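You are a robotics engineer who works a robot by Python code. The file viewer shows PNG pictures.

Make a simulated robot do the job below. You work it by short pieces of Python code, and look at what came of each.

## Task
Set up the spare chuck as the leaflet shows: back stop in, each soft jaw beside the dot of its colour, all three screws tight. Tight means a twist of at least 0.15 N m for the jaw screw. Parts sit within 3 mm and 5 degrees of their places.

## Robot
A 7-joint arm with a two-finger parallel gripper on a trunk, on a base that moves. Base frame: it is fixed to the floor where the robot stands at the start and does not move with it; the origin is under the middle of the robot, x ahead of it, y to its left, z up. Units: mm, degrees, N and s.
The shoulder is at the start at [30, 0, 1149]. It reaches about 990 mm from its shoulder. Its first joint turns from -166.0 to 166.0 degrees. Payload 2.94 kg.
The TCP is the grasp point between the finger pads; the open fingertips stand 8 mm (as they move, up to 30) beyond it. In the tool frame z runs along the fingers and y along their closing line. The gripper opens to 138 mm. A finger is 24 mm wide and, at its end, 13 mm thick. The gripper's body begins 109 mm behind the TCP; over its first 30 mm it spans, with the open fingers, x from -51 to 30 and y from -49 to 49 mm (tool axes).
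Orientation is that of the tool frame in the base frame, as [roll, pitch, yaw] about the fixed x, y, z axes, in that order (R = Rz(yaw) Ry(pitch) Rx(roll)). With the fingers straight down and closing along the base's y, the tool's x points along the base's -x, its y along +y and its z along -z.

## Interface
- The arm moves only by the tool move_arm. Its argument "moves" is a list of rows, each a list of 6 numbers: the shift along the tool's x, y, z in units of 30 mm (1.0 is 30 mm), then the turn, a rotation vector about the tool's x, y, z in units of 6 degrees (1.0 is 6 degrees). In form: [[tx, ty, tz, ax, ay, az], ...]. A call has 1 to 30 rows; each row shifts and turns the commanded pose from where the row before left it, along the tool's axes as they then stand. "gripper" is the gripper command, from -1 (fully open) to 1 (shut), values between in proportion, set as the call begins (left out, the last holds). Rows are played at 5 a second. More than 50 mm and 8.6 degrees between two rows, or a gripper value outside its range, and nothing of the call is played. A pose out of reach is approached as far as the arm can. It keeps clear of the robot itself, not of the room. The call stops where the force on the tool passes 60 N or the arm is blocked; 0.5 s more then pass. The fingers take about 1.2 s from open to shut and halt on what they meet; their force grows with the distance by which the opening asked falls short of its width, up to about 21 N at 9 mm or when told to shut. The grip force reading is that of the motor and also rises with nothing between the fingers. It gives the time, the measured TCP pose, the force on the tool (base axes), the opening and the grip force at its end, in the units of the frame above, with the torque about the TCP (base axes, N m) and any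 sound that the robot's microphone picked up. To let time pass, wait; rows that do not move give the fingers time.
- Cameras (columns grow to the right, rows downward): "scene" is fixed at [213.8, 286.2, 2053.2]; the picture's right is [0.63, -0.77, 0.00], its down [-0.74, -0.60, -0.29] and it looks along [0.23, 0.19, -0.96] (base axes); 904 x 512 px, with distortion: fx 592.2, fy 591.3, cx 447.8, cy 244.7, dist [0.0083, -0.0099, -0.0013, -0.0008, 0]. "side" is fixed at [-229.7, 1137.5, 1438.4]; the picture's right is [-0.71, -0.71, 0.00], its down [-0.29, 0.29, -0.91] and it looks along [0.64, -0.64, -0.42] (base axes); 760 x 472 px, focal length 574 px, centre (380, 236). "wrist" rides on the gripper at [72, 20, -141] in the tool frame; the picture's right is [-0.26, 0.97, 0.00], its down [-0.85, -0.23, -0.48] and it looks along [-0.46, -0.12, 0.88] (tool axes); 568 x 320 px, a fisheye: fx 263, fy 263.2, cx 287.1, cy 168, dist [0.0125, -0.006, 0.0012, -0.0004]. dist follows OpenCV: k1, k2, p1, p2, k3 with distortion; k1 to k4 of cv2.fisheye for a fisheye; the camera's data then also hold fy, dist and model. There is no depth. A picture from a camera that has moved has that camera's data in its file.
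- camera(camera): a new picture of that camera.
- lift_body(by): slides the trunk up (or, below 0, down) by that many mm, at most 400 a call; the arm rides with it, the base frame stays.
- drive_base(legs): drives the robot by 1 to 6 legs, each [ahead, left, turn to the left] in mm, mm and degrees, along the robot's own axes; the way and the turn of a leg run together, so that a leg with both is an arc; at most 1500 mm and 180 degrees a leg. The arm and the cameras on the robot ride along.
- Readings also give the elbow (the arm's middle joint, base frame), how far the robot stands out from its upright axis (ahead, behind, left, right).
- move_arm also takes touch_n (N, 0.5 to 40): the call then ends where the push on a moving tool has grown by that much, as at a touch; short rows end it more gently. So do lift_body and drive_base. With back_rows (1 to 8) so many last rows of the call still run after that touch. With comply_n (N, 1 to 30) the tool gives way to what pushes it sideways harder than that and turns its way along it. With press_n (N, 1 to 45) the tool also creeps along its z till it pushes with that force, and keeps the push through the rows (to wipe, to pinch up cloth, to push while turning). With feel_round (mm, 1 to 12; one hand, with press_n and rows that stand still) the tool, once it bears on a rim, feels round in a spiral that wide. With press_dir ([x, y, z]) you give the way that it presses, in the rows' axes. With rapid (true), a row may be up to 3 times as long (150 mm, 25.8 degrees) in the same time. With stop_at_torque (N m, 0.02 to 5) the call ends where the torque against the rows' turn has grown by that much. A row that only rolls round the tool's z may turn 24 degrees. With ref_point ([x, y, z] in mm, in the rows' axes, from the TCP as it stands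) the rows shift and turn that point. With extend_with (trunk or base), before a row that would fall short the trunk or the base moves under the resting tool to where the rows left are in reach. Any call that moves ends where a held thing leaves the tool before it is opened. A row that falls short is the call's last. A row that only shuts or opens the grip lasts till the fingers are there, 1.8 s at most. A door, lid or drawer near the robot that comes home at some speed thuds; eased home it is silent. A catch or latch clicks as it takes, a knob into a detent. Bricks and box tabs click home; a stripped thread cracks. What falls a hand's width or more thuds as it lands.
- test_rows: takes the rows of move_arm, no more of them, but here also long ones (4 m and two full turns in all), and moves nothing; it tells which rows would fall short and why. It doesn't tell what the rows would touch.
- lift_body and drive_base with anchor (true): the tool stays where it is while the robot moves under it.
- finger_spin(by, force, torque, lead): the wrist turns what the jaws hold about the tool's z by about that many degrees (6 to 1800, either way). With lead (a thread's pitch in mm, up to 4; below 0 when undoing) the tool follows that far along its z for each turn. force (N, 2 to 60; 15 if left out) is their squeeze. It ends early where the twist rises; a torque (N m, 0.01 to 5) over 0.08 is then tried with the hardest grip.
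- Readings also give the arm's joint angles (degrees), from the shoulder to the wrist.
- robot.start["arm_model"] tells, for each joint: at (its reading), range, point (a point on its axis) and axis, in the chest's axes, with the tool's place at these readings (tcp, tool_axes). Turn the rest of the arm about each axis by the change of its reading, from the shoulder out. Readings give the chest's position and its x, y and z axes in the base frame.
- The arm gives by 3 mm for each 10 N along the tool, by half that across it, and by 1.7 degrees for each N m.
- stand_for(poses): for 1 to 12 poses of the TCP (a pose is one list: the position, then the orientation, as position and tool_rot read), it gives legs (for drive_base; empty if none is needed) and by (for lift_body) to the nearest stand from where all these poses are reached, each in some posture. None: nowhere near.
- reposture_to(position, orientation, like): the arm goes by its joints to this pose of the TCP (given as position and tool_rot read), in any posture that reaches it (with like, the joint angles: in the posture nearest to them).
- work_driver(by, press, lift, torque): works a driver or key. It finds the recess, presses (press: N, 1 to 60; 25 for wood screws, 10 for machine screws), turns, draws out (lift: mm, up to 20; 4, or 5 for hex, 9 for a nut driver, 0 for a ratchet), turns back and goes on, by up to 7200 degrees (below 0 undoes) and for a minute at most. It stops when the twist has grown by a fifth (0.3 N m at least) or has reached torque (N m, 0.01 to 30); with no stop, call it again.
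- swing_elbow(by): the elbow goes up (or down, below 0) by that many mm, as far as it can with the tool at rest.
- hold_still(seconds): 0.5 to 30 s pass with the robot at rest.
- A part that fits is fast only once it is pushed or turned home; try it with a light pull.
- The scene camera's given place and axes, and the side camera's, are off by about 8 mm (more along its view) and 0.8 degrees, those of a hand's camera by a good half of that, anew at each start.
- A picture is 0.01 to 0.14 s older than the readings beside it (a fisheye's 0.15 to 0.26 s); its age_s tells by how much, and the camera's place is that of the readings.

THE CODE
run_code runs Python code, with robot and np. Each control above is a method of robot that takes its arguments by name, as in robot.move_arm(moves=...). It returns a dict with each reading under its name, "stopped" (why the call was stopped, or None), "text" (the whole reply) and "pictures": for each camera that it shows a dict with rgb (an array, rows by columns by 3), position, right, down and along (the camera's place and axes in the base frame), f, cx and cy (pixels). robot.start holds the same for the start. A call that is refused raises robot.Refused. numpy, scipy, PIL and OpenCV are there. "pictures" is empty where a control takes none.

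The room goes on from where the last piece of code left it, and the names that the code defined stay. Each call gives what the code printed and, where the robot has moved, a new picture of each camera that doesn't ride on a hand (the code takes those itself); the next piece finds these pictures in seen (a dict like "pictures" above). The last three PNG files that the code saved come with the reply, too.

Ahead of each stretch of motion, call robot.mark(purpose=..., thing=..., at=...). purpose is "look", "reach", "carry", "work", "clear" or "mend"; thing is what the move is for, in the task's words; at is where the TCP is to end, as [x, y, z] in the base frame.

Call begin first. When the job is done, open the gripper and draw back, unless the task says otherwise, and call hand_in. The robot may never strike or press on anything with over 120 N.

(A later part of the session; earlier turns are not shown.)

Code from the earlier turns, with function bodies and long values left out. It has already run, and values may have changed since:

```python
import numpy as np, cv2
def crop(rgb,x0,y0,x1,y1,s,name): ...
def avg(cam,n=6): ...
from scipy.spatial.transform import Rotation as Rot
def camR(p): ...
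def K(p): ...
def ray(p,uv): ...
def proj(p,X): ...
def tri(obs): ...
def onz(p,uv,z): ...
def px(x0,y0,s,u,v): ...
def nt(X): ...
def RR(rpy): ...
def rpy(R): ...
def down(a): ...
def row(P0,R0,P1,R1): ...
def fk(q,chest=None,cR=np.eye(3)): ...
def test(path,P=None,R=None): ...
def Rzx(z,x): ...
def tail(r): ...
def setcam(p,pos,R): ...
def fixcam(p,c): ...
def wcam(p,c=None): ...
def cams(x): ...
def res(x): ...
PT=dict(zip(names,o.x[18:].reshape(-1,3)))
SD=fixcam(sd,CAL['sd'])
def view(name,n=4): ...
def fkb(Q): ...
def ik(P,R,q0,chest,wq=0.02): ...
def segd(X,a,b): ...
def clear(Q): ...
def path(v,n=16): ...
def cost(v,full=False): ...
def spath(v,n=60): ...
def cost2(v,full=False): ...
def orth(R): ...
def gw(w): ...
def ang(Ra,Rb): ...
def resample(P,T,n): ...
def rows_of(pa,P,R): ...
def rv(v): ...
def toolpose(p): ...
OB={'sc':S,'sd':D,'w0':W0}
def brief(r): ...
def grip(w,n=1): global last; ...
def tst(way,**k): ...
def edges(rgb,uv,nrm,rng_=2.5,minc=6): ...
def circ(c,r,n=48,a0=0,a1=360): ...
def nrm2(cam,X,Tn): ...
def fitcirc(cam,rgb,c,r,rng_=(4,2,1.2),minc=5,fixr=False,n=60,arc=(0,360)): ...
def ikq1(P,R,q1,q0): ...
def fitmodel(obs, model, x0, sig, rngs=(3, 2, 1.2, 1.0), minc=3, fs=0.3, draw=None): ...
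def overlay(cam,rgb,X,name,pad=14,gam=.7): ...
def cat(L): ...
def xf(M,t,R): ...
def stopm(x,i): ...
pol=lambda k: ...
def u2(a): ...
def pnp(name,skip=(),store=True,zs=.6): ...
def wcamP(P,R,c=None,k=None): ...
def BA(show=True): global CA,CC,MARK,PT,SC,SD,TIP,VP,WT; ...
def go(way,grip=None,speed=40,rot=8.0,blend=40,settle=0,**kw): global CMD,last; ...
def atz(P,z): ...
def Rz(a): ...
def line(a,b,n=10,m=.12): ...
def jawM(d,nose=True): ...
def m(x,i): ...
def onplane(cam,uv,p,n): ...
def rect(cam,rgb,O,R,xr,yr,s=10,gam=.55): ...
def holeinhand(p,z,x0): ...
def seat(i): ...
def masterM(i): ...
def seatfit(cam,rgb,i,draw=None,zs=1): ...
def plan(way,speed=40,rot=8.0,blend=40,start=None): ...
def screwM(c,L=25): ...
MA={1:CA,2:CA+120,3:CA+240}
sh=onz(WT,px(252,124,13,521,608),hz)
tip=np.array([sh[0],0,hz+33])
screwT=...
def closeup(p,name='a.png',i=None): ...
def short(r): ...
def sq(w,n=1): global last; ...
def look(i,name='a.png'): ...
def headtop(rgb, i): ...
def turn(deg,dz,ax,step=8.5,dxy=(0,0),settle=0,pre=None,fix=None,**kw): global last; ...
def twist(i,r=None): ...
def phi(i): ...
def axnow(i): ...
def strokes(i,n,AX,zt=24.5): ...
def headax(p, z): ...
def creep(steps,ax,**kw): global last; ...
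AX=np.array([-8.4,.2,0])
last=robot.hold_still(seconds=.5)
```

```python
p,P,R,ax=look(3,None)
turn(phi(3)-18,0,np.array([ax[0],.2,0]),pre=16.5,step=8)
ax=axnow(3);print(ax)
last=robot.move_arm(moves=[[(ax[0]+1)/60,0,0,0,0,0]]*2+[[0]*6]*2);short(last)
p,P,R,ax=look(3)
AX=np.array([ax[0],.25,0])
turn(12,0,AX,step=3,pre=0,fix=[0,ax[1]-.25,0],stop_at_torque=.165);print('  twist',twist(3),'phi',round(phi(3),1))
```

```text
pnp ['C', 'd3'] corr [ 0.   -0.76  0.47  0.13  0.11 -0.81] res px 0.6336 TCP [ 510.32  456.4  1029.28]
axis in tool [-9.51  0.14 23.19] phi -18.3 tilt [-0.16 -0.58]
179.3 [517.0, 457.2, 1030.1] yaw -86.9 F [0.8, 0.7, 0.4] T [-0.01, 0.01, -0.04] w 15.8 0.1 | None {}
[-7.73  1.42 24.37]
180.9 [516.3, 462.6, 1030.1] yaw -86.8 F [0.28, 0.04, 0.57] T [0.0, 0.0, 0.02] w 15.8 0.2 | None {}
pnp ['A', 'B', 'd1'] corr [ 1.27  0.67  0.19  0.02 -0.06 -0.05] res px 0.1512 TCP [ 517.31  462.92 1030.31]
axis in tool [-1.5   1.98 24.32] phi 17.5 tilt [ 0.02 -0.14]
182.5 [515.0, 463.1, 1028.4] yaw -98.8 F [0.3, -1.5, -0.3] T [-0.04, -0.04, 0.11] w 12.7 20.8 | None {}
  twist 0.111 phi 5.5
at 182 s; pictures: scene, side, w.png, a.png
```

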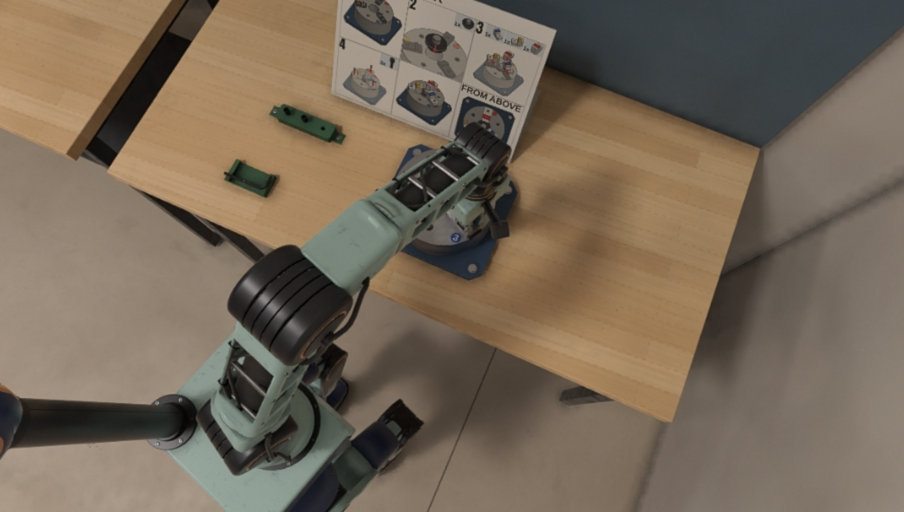

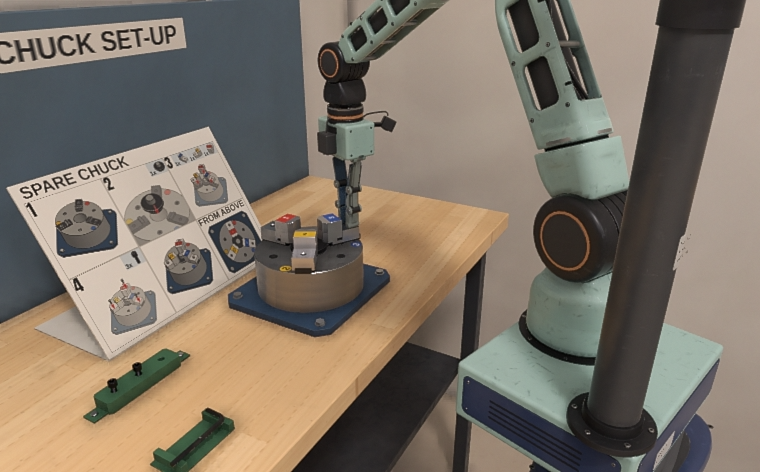

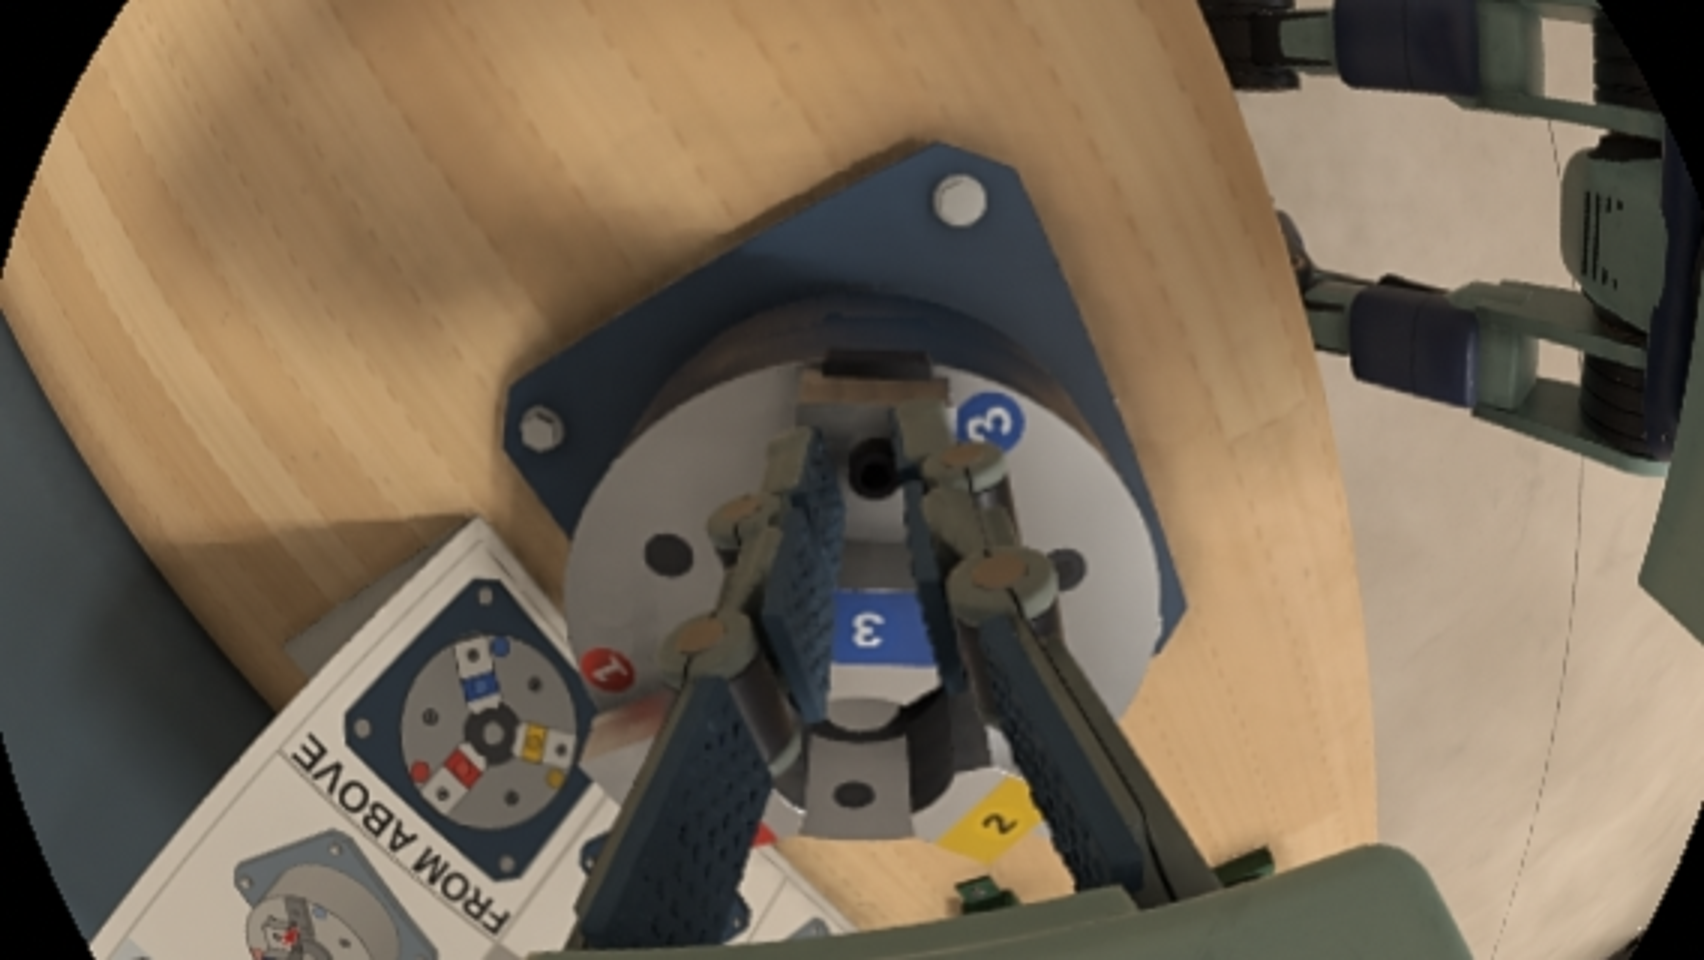

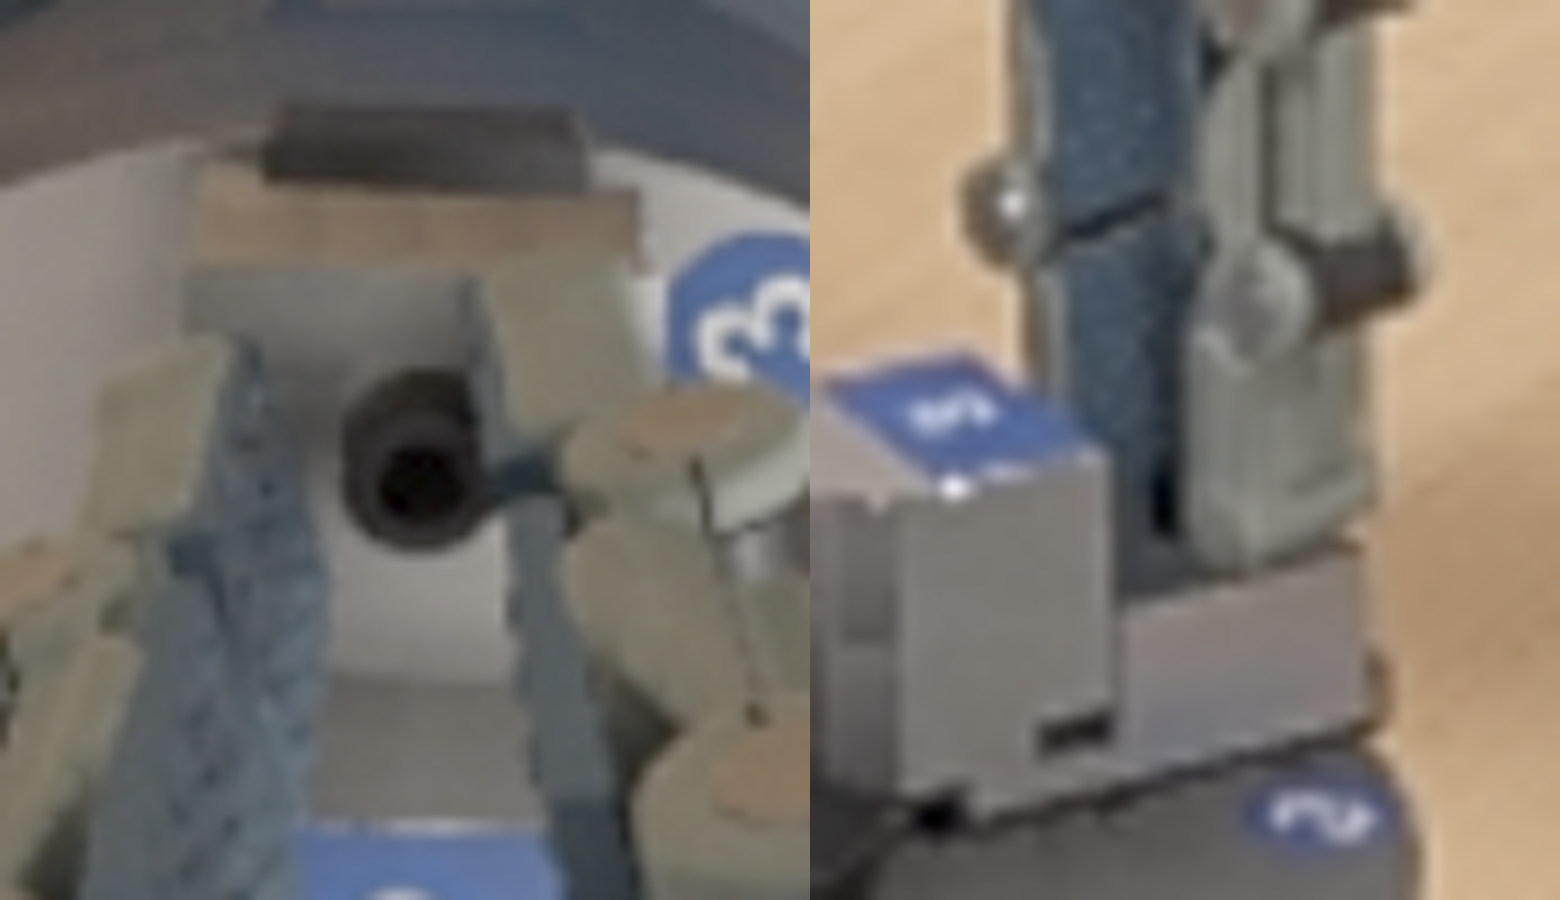

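```python
def here():
    c=robot.camera(camera='wrist')['pictures']['wrist'];return list(toolpose(dict(c,P=np.array(last['position']),R=RR(last['tool_rot']))))
PHI=60;E=7.2
robot.mark(purpose='clear',thing='jaw screw',at=[515,463,1075])
sq(25);CMD=here()
Rs=down(MA[1]+180+PHI);Pg=atz(PT['s2']-Rs@np.array([E,.25,0]),933.8)
way=[(atz(CMD[0],1080),CMD[1]),(np.array([508,690,1070]),Rs),(atz(Pg,1000),Rs),(atz(Pg,956),Rs)];t=tst(way);print(t)
if 'every' in t:
    robot.mark(purpose='reach',thing='jaw screw',at=list(Pg))
    go(way,settle=2,blend=22)
    p=view('s2a');P,R=toolpose(p);Wc=wcamP(P,R)
    AX=R.T@(PT['s2']-P);print(AX,headax(p,AX[2]))
    overlay(Wc,p['rgb'],screwM(PT['s2'])[0],'b.png',gam=.5,pad=25)
```

```text
183.0 [516.0, 464.2, 1029.6] yaw -98.8 F [1.04, -0.5, 0.75] T [-0.02, -0.03, 0.0] w 24.7 0.0 | None {}
every row is in reach
{'stopped': None, 'time_s': 186.6, 'position': [500.0, 902.3, 953.7], 'tool_rot': [180.0, -0.2, -104.1], 'ft_force': [0.7, 0.5, 0.5], 'ft_torque': [-0.01, -0.02, 0.0], 'gripper_width': 24.9, 'finger_force': 0.0, 'joint angles': [-32.9, 50.3, 15.6, 68.0, -13.6, 63.5, -26.8]} {'mean force': [-0.17, -0.07, -0.37], "joints allow a turn about the tool's z of": [230.0, -160.0]}
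rows 17 err [ 0.22 -1.1  -2.3 ] 0.27
[ 5.28  0.85 38.99] (array([ 5.  , -1.32, 38.99]), 6.4, 39, 0.08)
b.png origin 253 102 scale 14
at 187 s; pictures: scene, side, w.png, b.png
```

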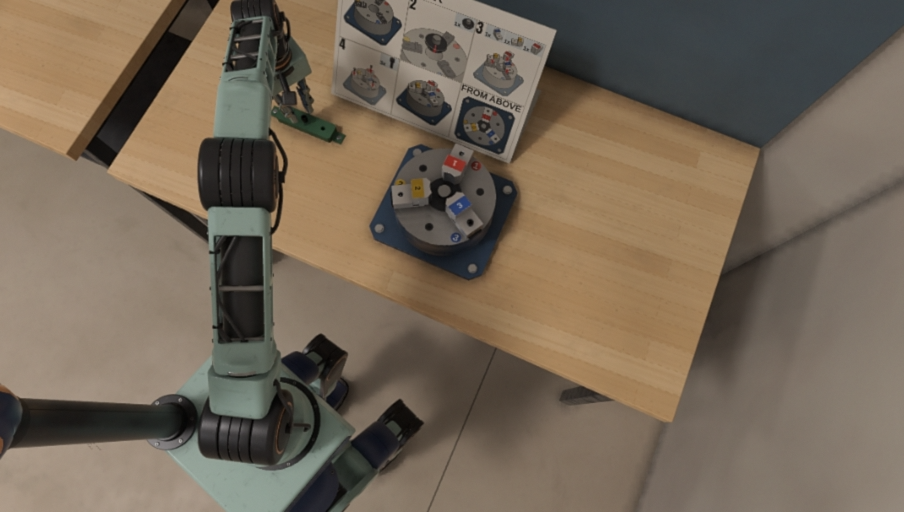

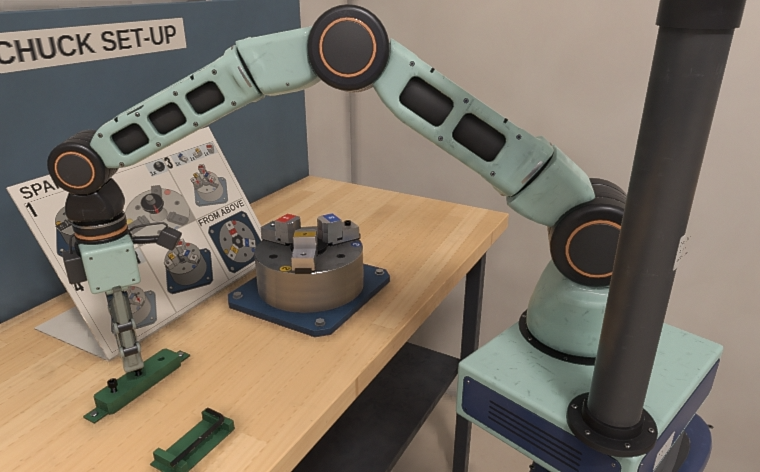

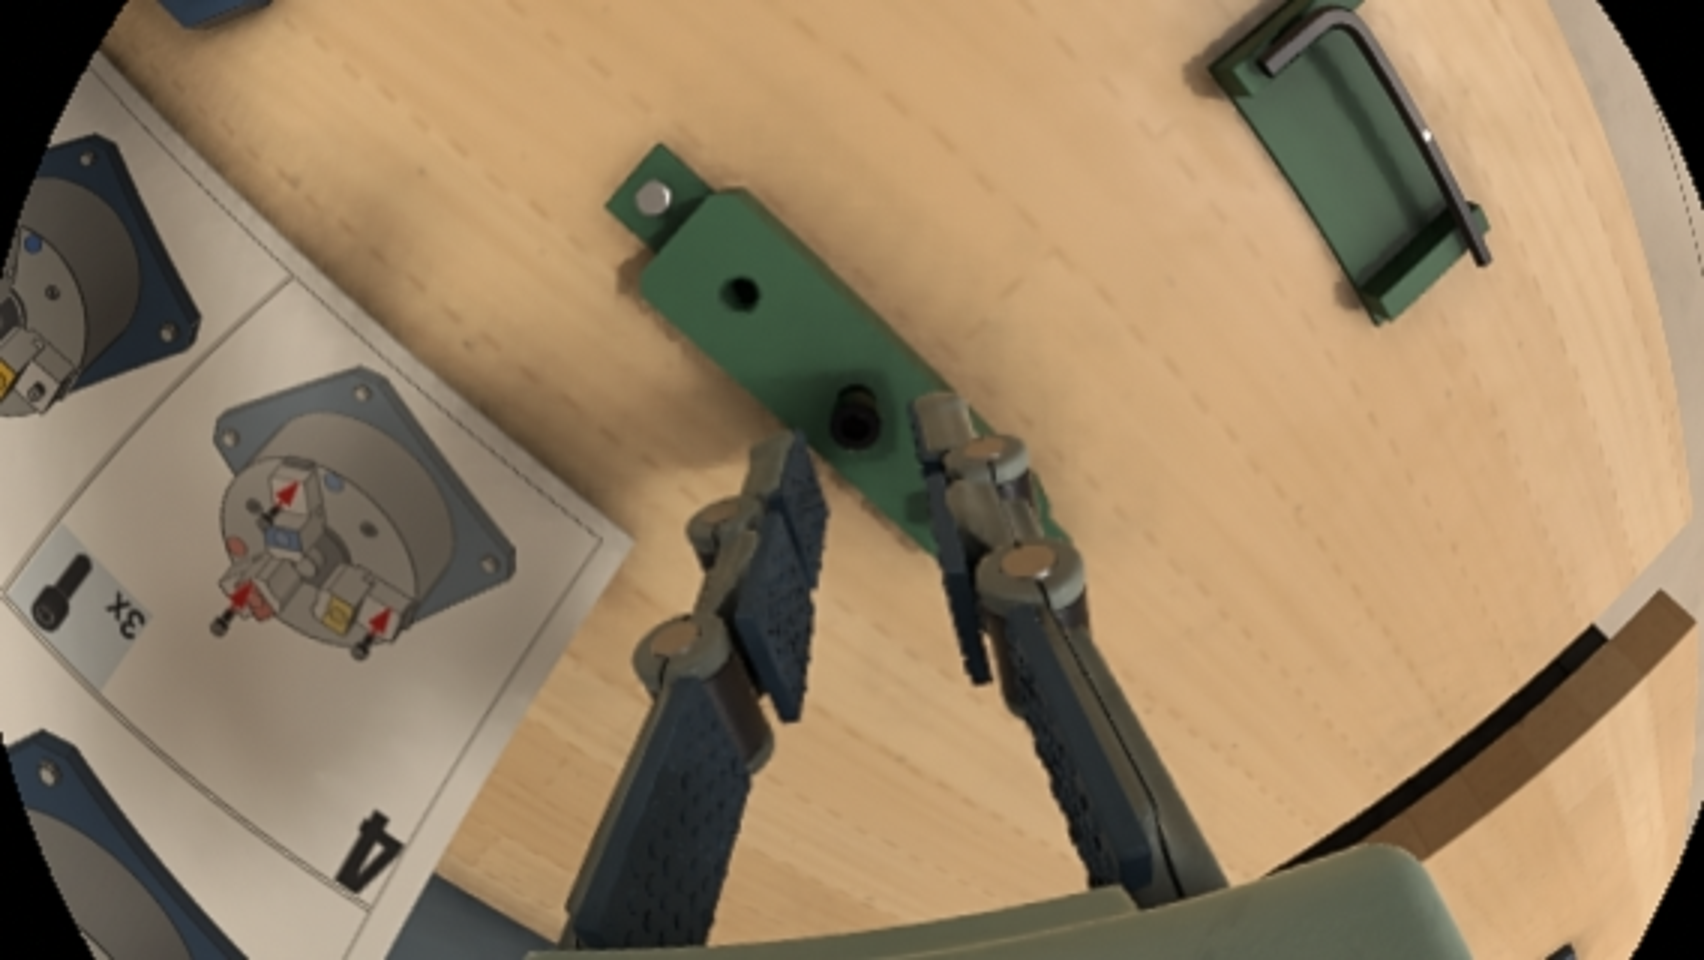

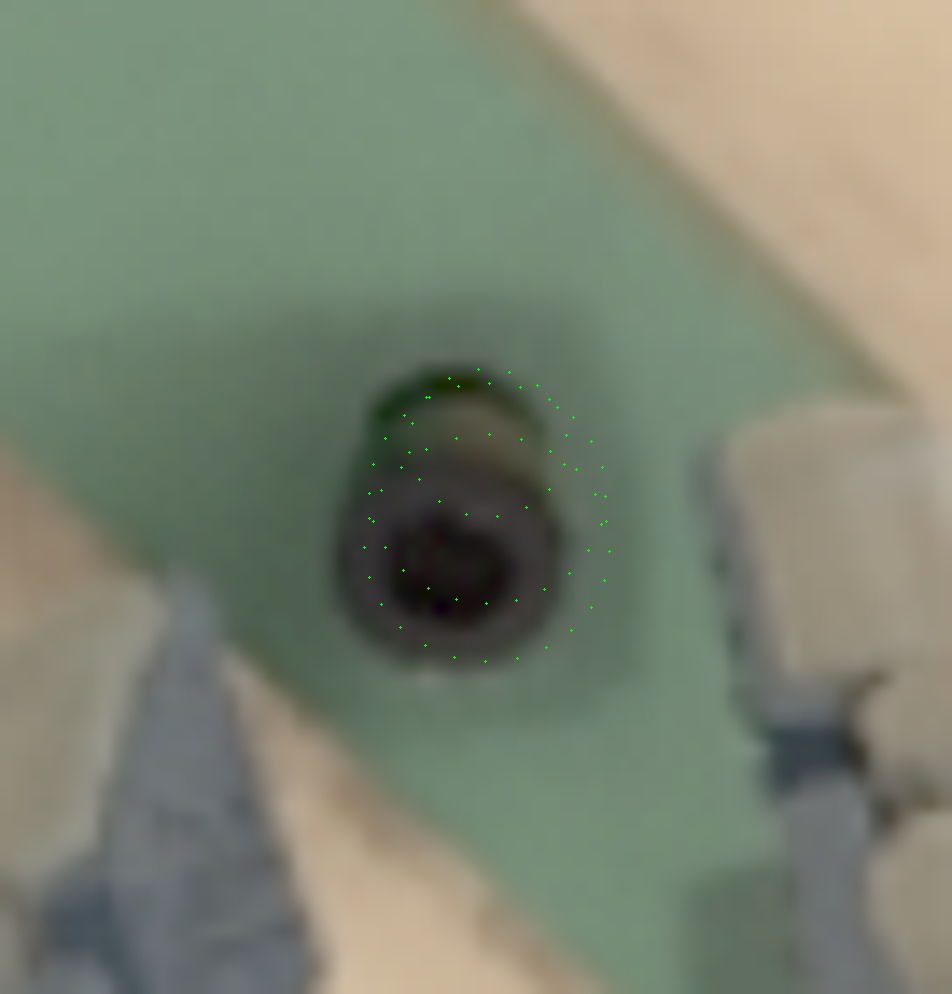

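```python
OB['s2a']={'s2':px(253,102,14,450,565),'r2':px(0,0,3,653,198),'lBL':px(0,0,3,634,543),'ktip':px(0,0,3,1485,262),'kshort':px(0,0,3,1267,67)}
def fetch(c,ax,i,nm):
    global CMD,p,P,R,sh,tip
    CMD=[P,R];Pg=atz(c-Rs@ax,933.8)
    go([(atz(Pg,947),Rs),(Pg,Rs)],speed=10,settle=1);assert not last['stopped']
    grip(0,2);assert 11<last['gripper_width']<15
    p=view(nm+'b');P,R=toolpose(p);hz=P[2]-914.8
    globals()['AX']=ax;f=headax(p,hz);sh=f[0];print('in hand',f,R.T@(c-P));assert abs(sh[0]-ax[0])<2.5
    tip=np.array([sh[0],.25,hz+30]);CMD=[P,R];Pp=seat(i)-Rs@tip
    way=[(atz(P,985),R),(atz(P+(Pp-P)*.4,1084),Rs),(atz(Pp,1084),Rs),(Pp+[0,0,7],Rs)];t=tst(way);assert 'every' in t,t
    robot.mark(purpose='carry',thing='jaw screw',at=list(atz(Pp,1030)))
    go(way,settle=2,blend=25)
    p=view(nm+'c');P,R=pnp(nm+'c');Wc=wcamP(P,R)
    print('tip err',Rs.T@(P+R@tip-seat(i)),'rot',np.degrees(Rot.from_matrix(Rs.T@R).as_rotvec()),headax(p,hz))
    overlay(Wc,p['rgb'],np.vstack([xf(screwT(sh,22),P,R)[0],circ(seat(i),5,24)[0]]),'a.png',gam=.6,pad=30)
    s_=avg('side',4);overlay(SD,s_['rgb'],np.vstack([xf(screwT(sh,22),P,R)[0][::3],circ(seat(i),5,8)[0]]),'b.png',gam=.7,pad=25)
fetch(P+R@np.array([5.05,-1.0,39]),np.array([E,.25,0]),1,'s2')
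```

```text
{'stopped': None, 'time_s': 187.8, 'position': [502.0, 905.4, 935.0], 'tool_rot': [-179.6, 0.2, -104.5], 'ft_force': [-0.1, 0.0, -0.7], 'ft_torque': [0.02, 0.0, 0.04], 'gripper_width': 24.9, 'finger_force': 0.1, 'joint angles': [-33.1, 51.7, 15.2, 68.8, -13.9, 60.9, -26.1]} {"joints allow a turn about the tool's z of": [230.0, -160.0]}
rows 5 err [0.37 2.23 1.2 ] 0.5
{'stopped': None, 'time_s': 188.7, 'position': [502.0, 905.4, 934.9], 'tool_rot': [179.8, 0.3, -104.6], 'ft_force': [0.1, 0.0, 0.8], 'ft_torque': [0.04, -0.01, 0.02], 'gripper_width': 13.2, 'finger_force': 21.1, 'joint angles': [-32.7, 51.7, 15.5, 68.8, -13.5, 60.8, -26.4]} {'mean force': [-0.11, 0.02, -0.29], "joints allow a turn about the tool's z of": [230.0, -160.0]}
in hand (array([ 6.61,  0.14, 20.  ]), 6.4, 18, 0.14) [ 9.07 -0.81 19.96]
{'stopped': None, 'time_s': 191.8, 'position': [616.8, 571.8, 1058.2], 'tool_rot': [-179.7, -0.3, -104.0], 'ft_force': [0.3, 0.3, -0.2], 'ft_torque': [0.03, 0.0, 0.04], 'gripper_width': 13.2, 'finger_force': 21.0, 'joint angles': [0.4, 38.3, 14.1, 71.5, -9.6, 71.2, -62.3]} {'mean force': [0.17, -0.13, -1.0], "joints allow a turn about the tool's z of": [260.0, -120.0]}
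rows 15 err [ 0.51 -0.47  1.21] 0.51
pnp ['A', 'C', 'B', 'd1', 'd2'] corr [ 0.45  0.77 -0.27  0.02 -0.02 -0.01] res px 0.0816 TCP [ 617.21  572.28 1058.27]
tip err [ 0.03 -1.22 -8.32] rot [ 0.33  0.31 -0.33] (array([ 7.4 ,  0.02, 20.  ]), 6.4, 38, 0.1)
a.png origin 246 94 scale 11
b.png origin 242 179 scale 14
at 192 s; pictures: scene, side, w.png, a.png, b.png
```

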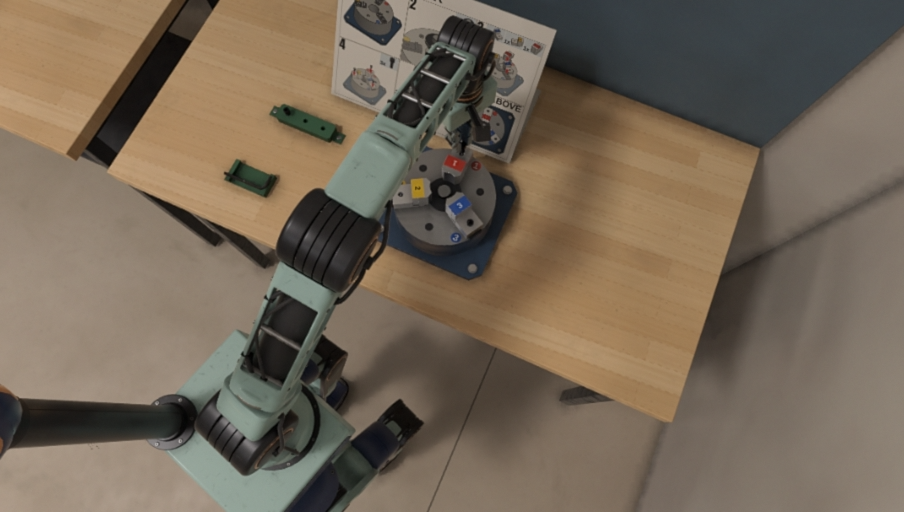

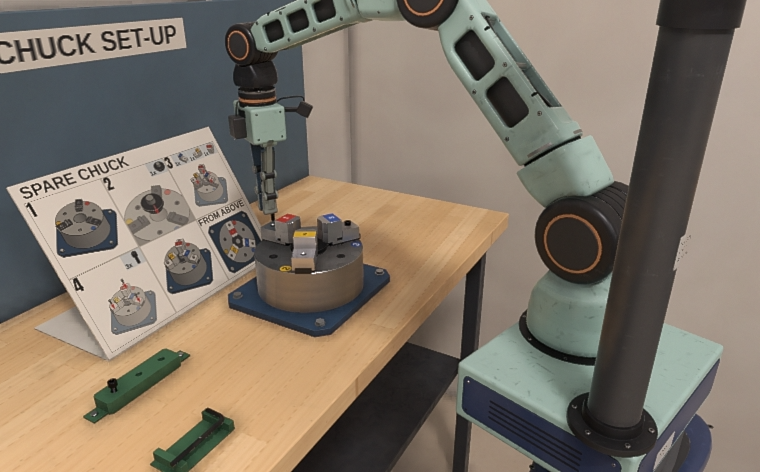

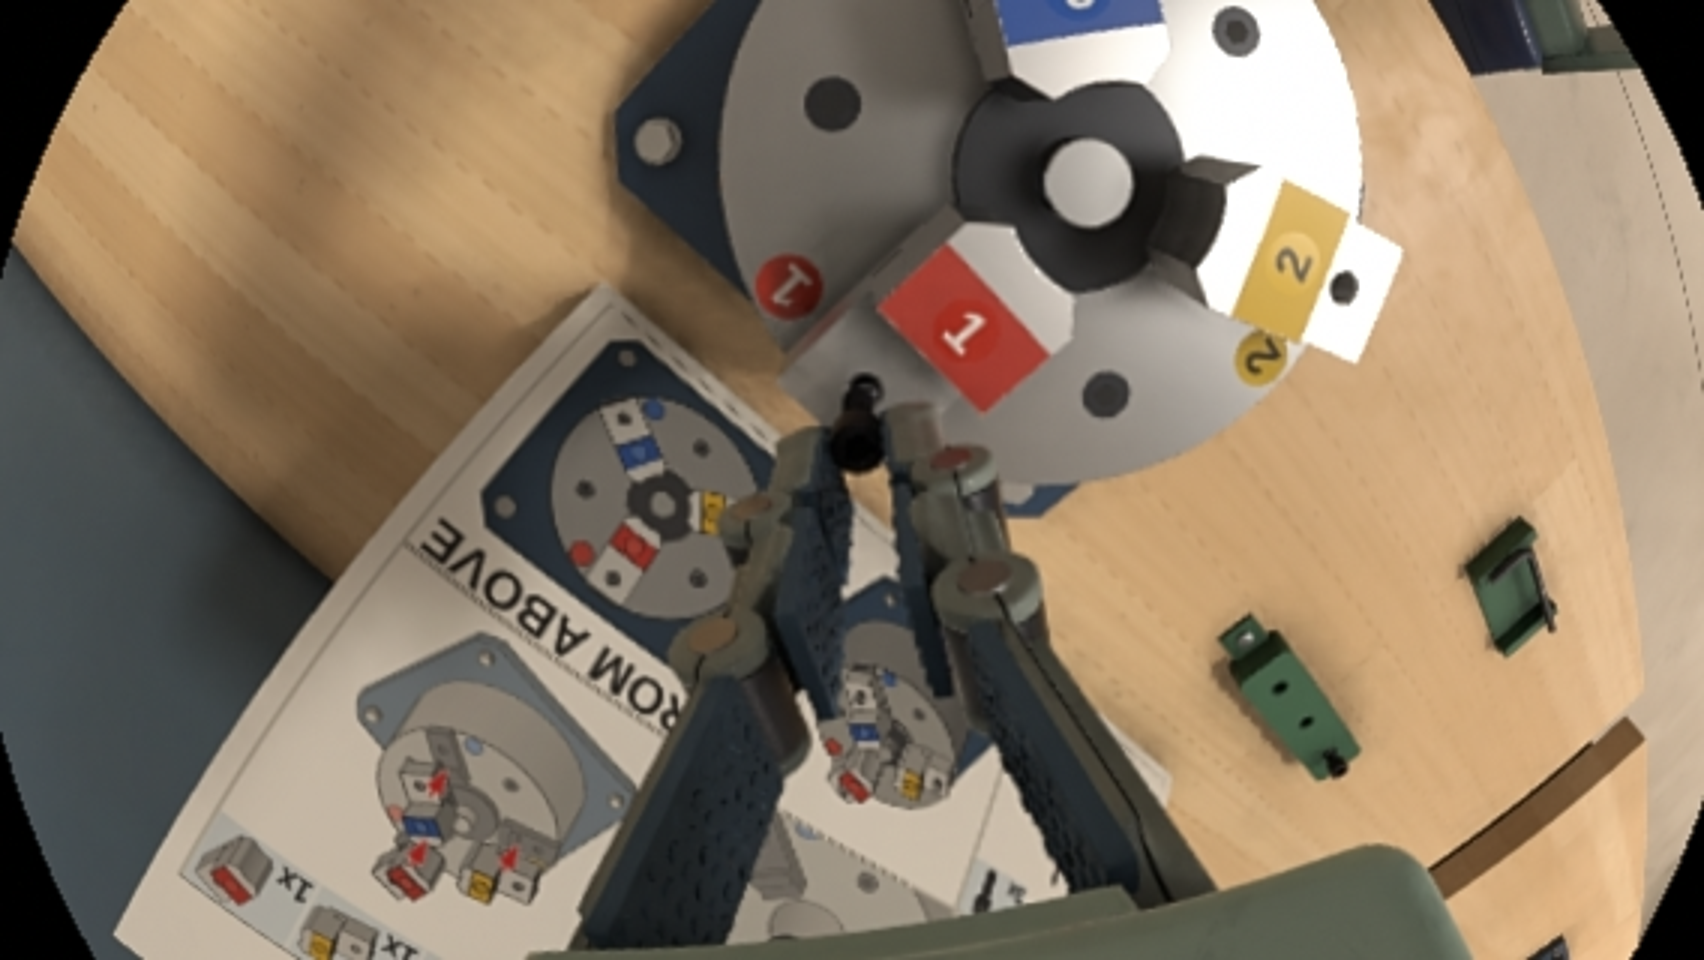

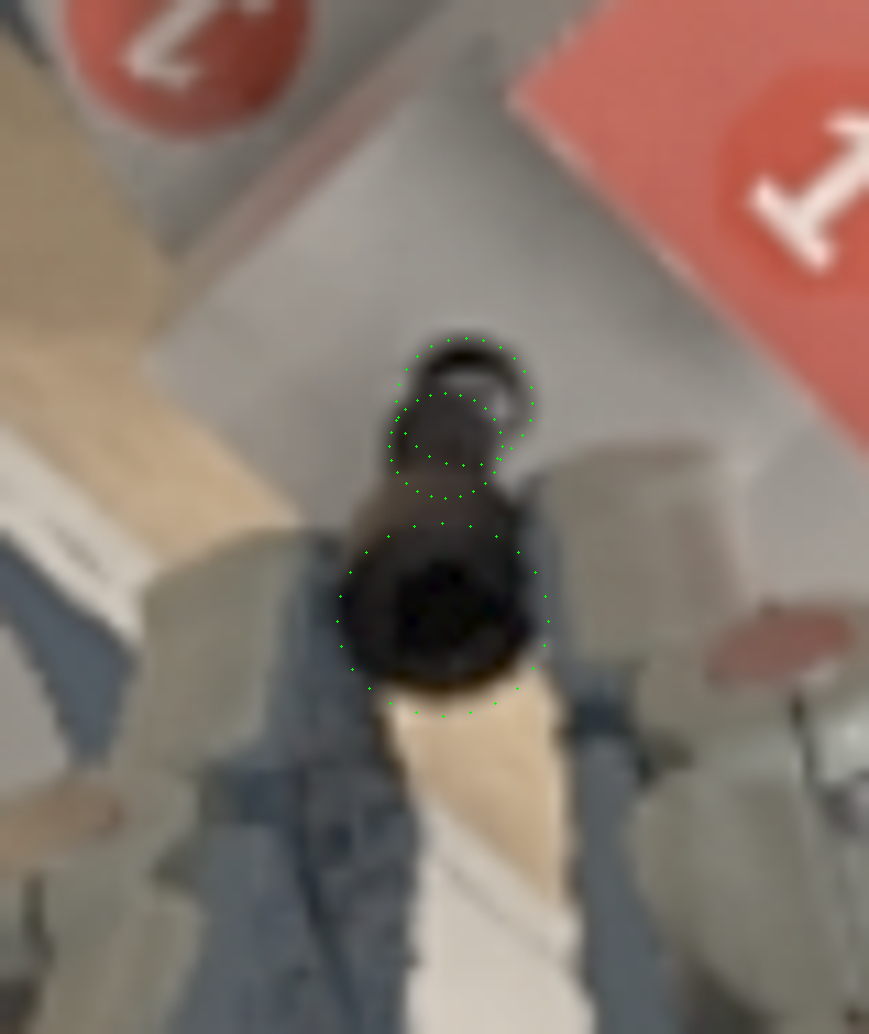

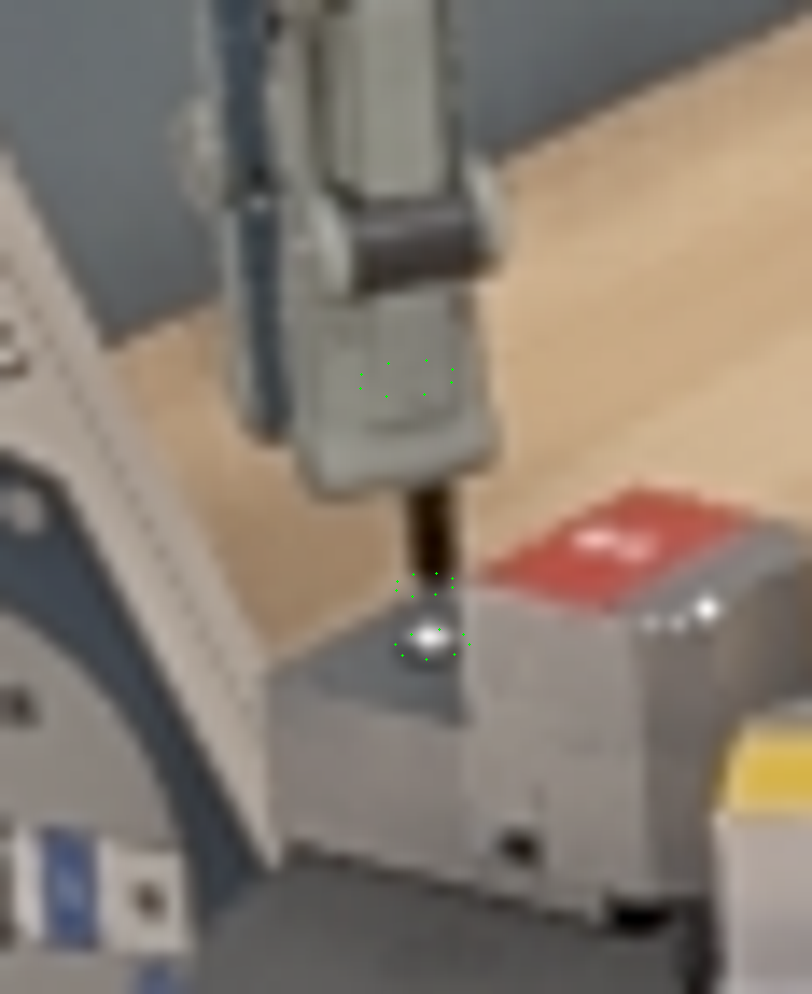

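```python
OB['s2c'].update({k:px(0,0,3,*v) for k,v in {'bfr':(655,141),'r2':(1245,634),'s1':(1339,770),'lBR':(603,283),'lTR':(113,936),'lBL':(1172,779)}.items()})
CMD=[P,R];AX=np.array([7.4,.2,0]);Pp=seat(1)-Rs@AX
go([(atz(Pp,1053),Rs),(atz(Pp,1030.3),Rs)],speed=4,blend=1,touch_n=4,settle=1)
p,P,R,ax=look(1)
```

```text
{'stopped': None, 'time_s': 194.0, 'position': [616.0, 573.8, 1029.8], 'tool_rot': [179.9, 0.0, -104.4], 'ft_force': [2.0, -0.8, -0.2], 'ft_torque': [-0.01, -0.02, -0.02], 'gripper_width': 13.2, 'finger_force': 20.5, 'joint angles': [0.5, 39.7, 14.0, 73.8, -9.5, 67.6, -61.7]} {"joints allow a turn about the tool's z of": [260.0, -130.0]}
rows 10 err [-0.44  0.75 -0.5 ] 0.15
pnp ['A', 'B', 'd1', 'd2'] corr [ 0.68 -0.34  0.33 -0.05 -0.02  0.06] res px 0.0912 TCP [ 616.47  573.41 1030.86]
axis in tool [ 7.77  0.07 24.86] phi 59.8 tilt [-0.08  0.06]
at 194 s; pictures: scene, side, w.png, a.png
```

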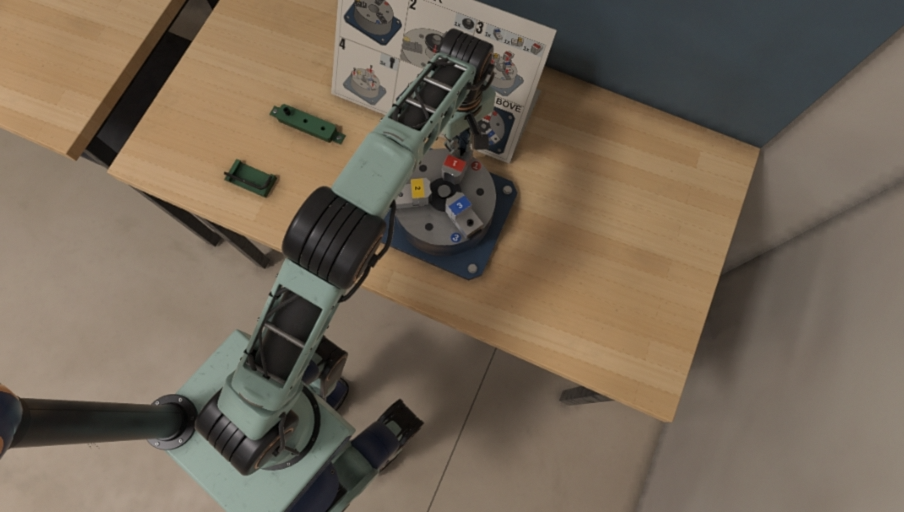

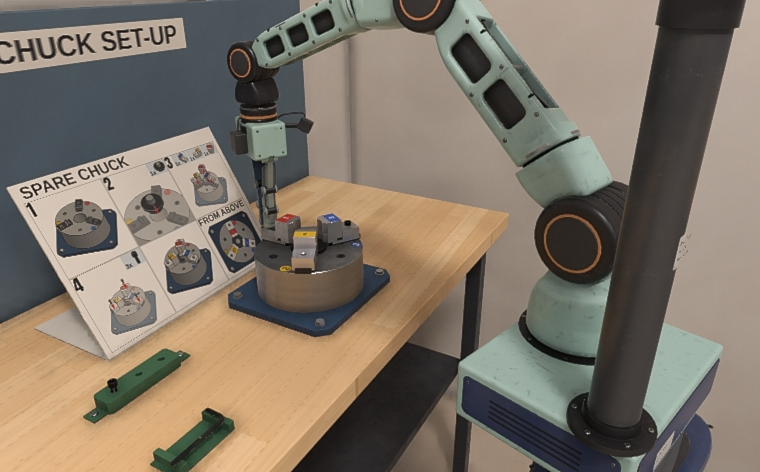

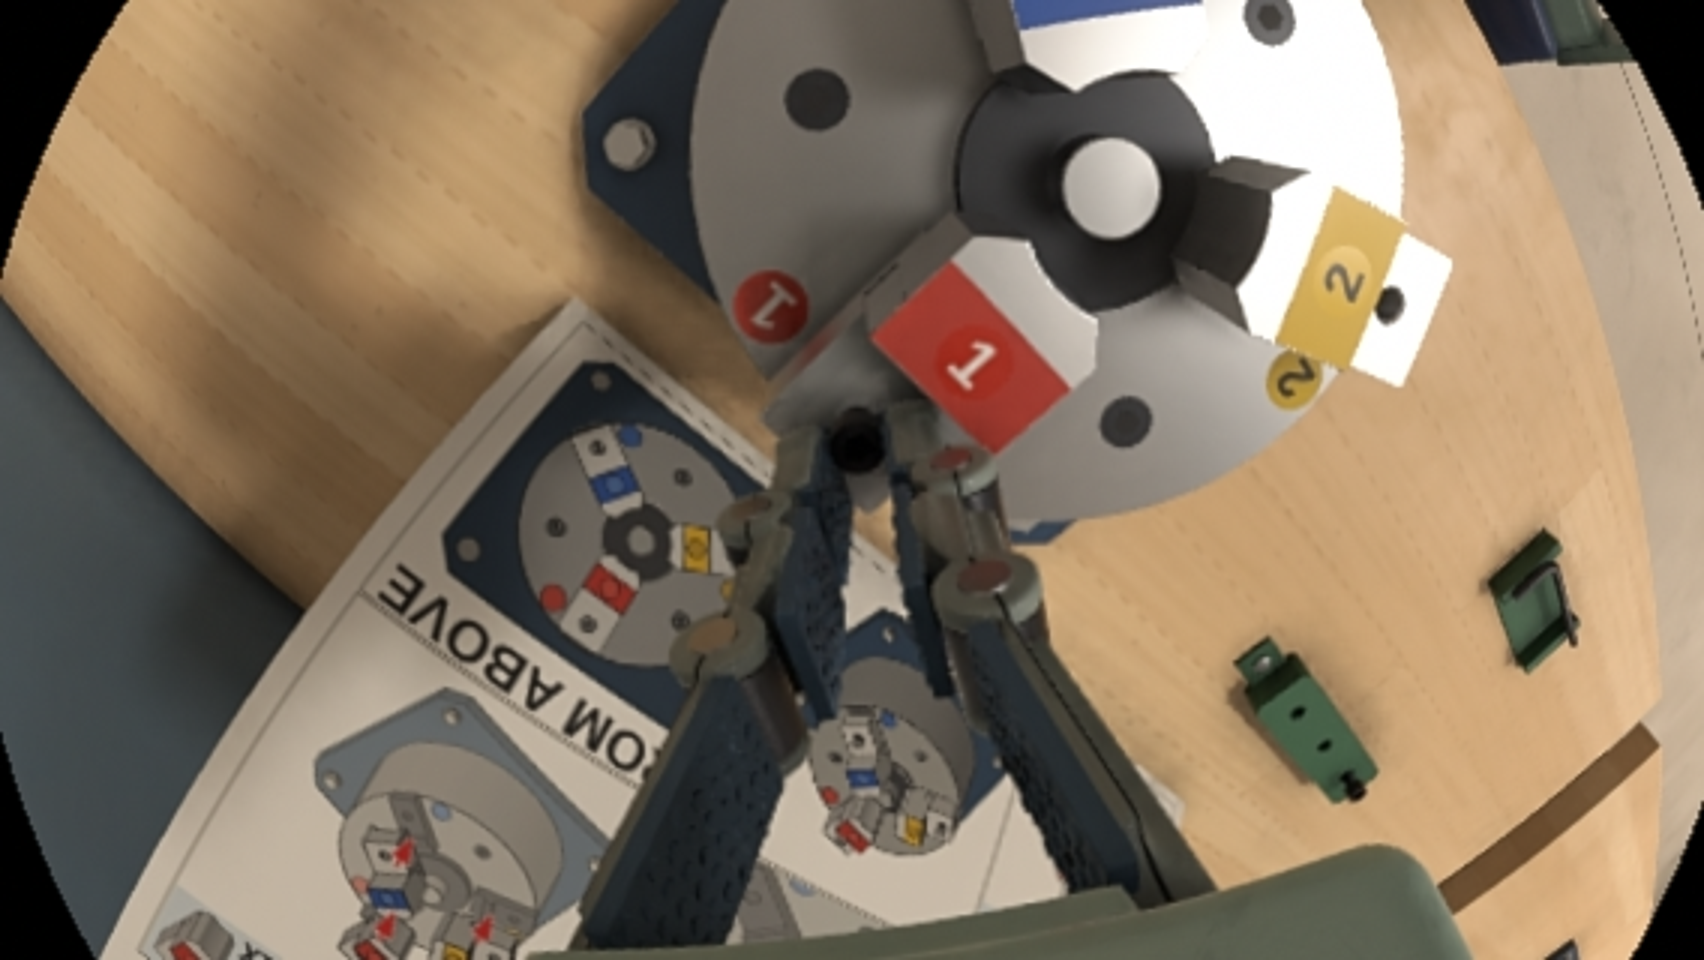

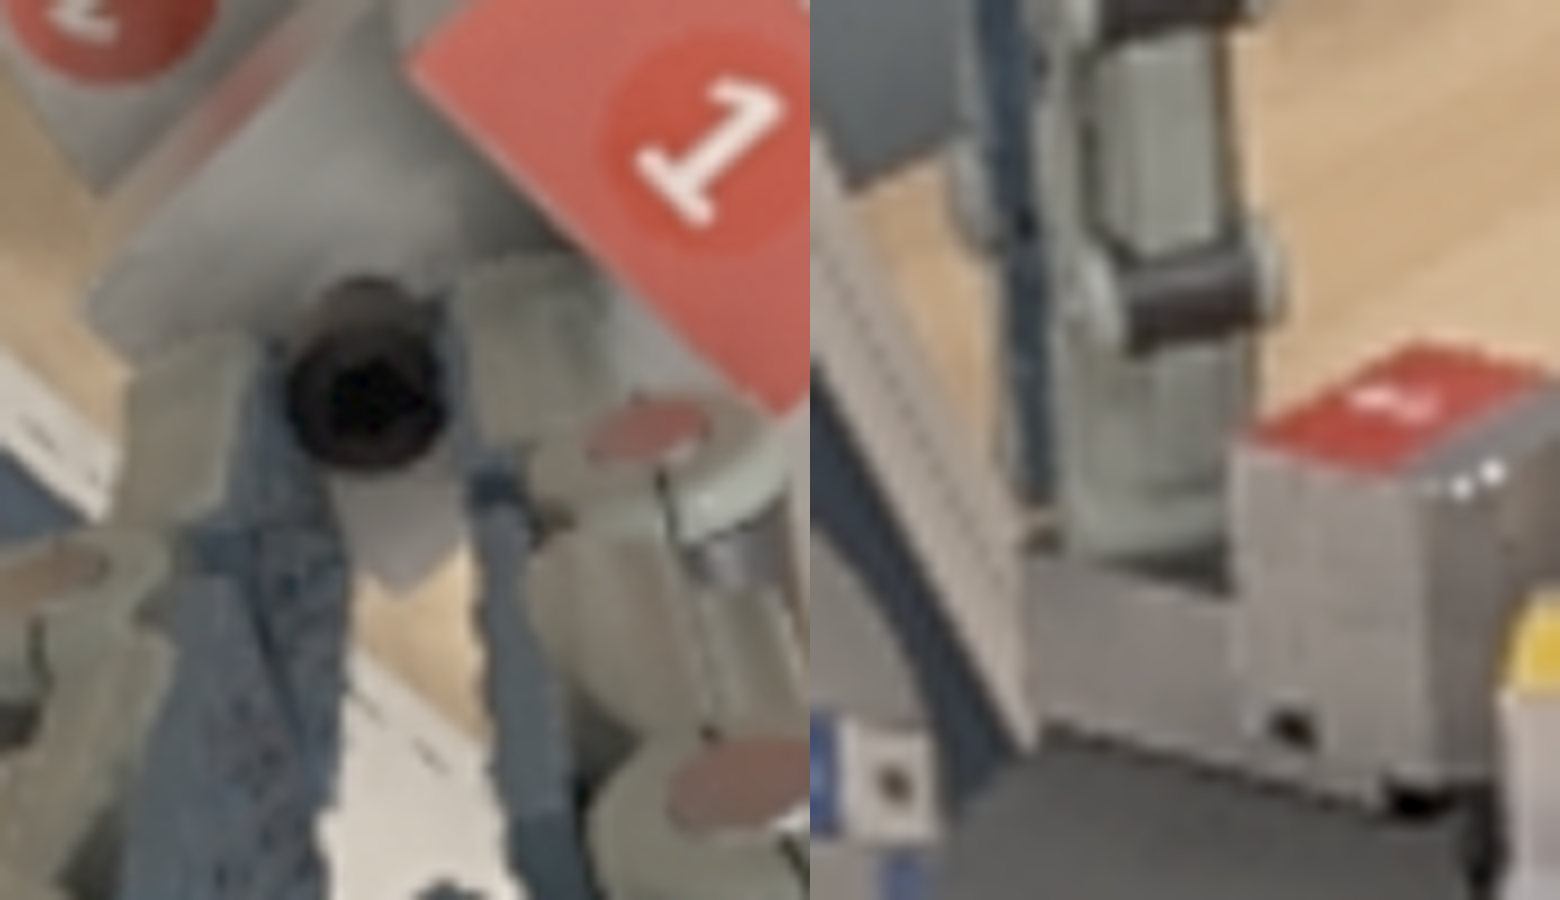

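```python
TOT={1:0,2:0}
def run(i,n,first=False,zt=24.3):
    for k in range(n):
        fix=None
        if not(first and k==0):
            ax=axnow(i);q=avg('wrist',2);f=headax(q,ax[2]+6-(11.6-1.25*TOT[i]/360))
            est=ax.copy()
            if f[2]>=30 and np.linalg.norm((f[0]-ax)[:2])<2.5: est[:2]=.7*f[0][:2]+.3*ax[:2]
            fix=np.array([.6,.6,.4])*(est-np.array([AX[0],AX[1],zt]));print('  ax',ax,f[0][:2],f[2]);assert np.abs(fix).max()<1.8
            if np.linalg.norm(fix)<.4: fix=None
        a0=phi(i);slow=TOT[i]>1150 or TOT[i]<100
        kw={} if slow else {'rapid':True,'step':13.5}
        turn(a0+PHI,.6,AX,pre=None if first and k==0 else 0,fix=fix,stop_at_torque=.09,**kw);TOT[i]+=a0-phi(i);print('  twist',twist(i),'phi',round(phi(i),1),'total',round(TOT[i]))
        if last['stopped'] or np.linalg.norm(last['ft_force'])>10 or abs(twist(i))>.08: return
        turn(-2*PHI,-.6,AX,pre=16.4,step=15,rapid=True)
        if last['stopped'] or np.linalg.norm(last['ft_force'])>4: return
robot.mark(purpose='work',thing='jaw screw',at=[616,573,1030])
run(1,5,first=True)
last=robot.hold_still(seconds=.5)
p,P,R,ax=look(1)
for z in (7,9,11): print(z,headax(p,P[2]-1000-z),R.T@(seat(1)+[0,0,z]-P))
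```

```text
197.4 [619.7, 560.3, 1029.1] yaw 135.6 F [2.4, -1.7, 0.6] T [-0.01, -0.09, 0.03] w 13.2 20.8 | None {}
  twist 0.035 phi -60.1 total 120
199.9 [616.2, 574.9, 1030.5] yaw -104.1 F [-0.3, 0.0, 0.2] T [-0.03, 0.0, -0.02] w 16.8 0.1 | None {}
  ax [ 8.71 -0.16 24.52] [ 6.87 -0.04] 40
202.5 [620.3, 560.1, 1029.2] yaw 135.5 F [2.3, -1.9, 1.0] T [-0.01, -0.08, 0.02] w 13.0 20.4 | None {}
  twist 0.022 phi -60.2 total 240
205.0 [616.1, 572.3, 1030.5] yaw -104.5 F [-0.4, -0.4, -0.1] T [0.02, 0.02, -0.02] w 16.9 0.0 | None {}
  ax [ 7.39 -0.41 24.84] [ 7.06 -0.32] 36
207.8 [620.5, 560.0, 1030.5] yaw 135.7 F [0.2, -1.5, -0.5] T [0.04, -0.06, 0.02] w 13.2 20.6 | None {}
  twist 0.012 phi -60.0 total 360
210.3 [617.1, 573.6, 1031.3] yaw -104.1 F [0.4, 0.6, 0.2] T [0.0, 0.02, -0.05] w 15.9 0.0 | None {}
  ax [ 7.27  0.86 25.02] [6.24 0.78] 40
213.1 [619.9, 560.8, 1030.1] yaw 135.4 F [0.0, -2.0, 0.8] T [-0.05, 0.0, 0.01] w 13.2 20.5 | None {}
  twist -0.001 phi -60.3 total 481
215.6 [615.7, 574.0, 1030.3] yaw -104.1 F [-0.6, 0.0, 0.4] T [0.03, -0.02, 0.0] w 16.1 0.2 | None {}
  ax [ 8.37  0.74 24.31] [ 7.43 -0.14] 40
218.4 [619.6, 561.1, 1029.3] yaw 135.3 F [-0.1, -3.3, 0.0] T [-0.01, -0.05, 0.01] w 13.1 20.9 | None {}
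  twist -0.008 phi -60.4 total 601
220.9 [618.3, 575.0, 1029.2] yaw -104.3 F [0.6, -0.2, -0.2] T [0.0, 0.03, -0.05] w 16.3 0.1 | None {}
pnp ['A', 'B', 'd1', 'd2'] corr [-0.36 -0.24  0.47  0.01 -0.   -0.05] res px 0.1332 TCP [ 617.33  574.54 1030.3 ]
axis in tool [ 9.06  0.6  24.31] phi 59.7 tilt [-0.14  0.04]
7 (array([ 7.9 ,  0.39, 23.3 ]), 6.4, 40, 0.06) [ 9.06  0.6  23.31]
9 (array([ 8.83,  0.66, 21.3 ]), 6.4, 40, 0.07) [ 9.06  0.61 21.31]
11 (array([ 9.76,  0.94, 19.3 ]), 6.4, 40, 0.07) [ 9.06  0.61 19.31]
at 221 s; pictures: scene, side, w.png, a.png
```

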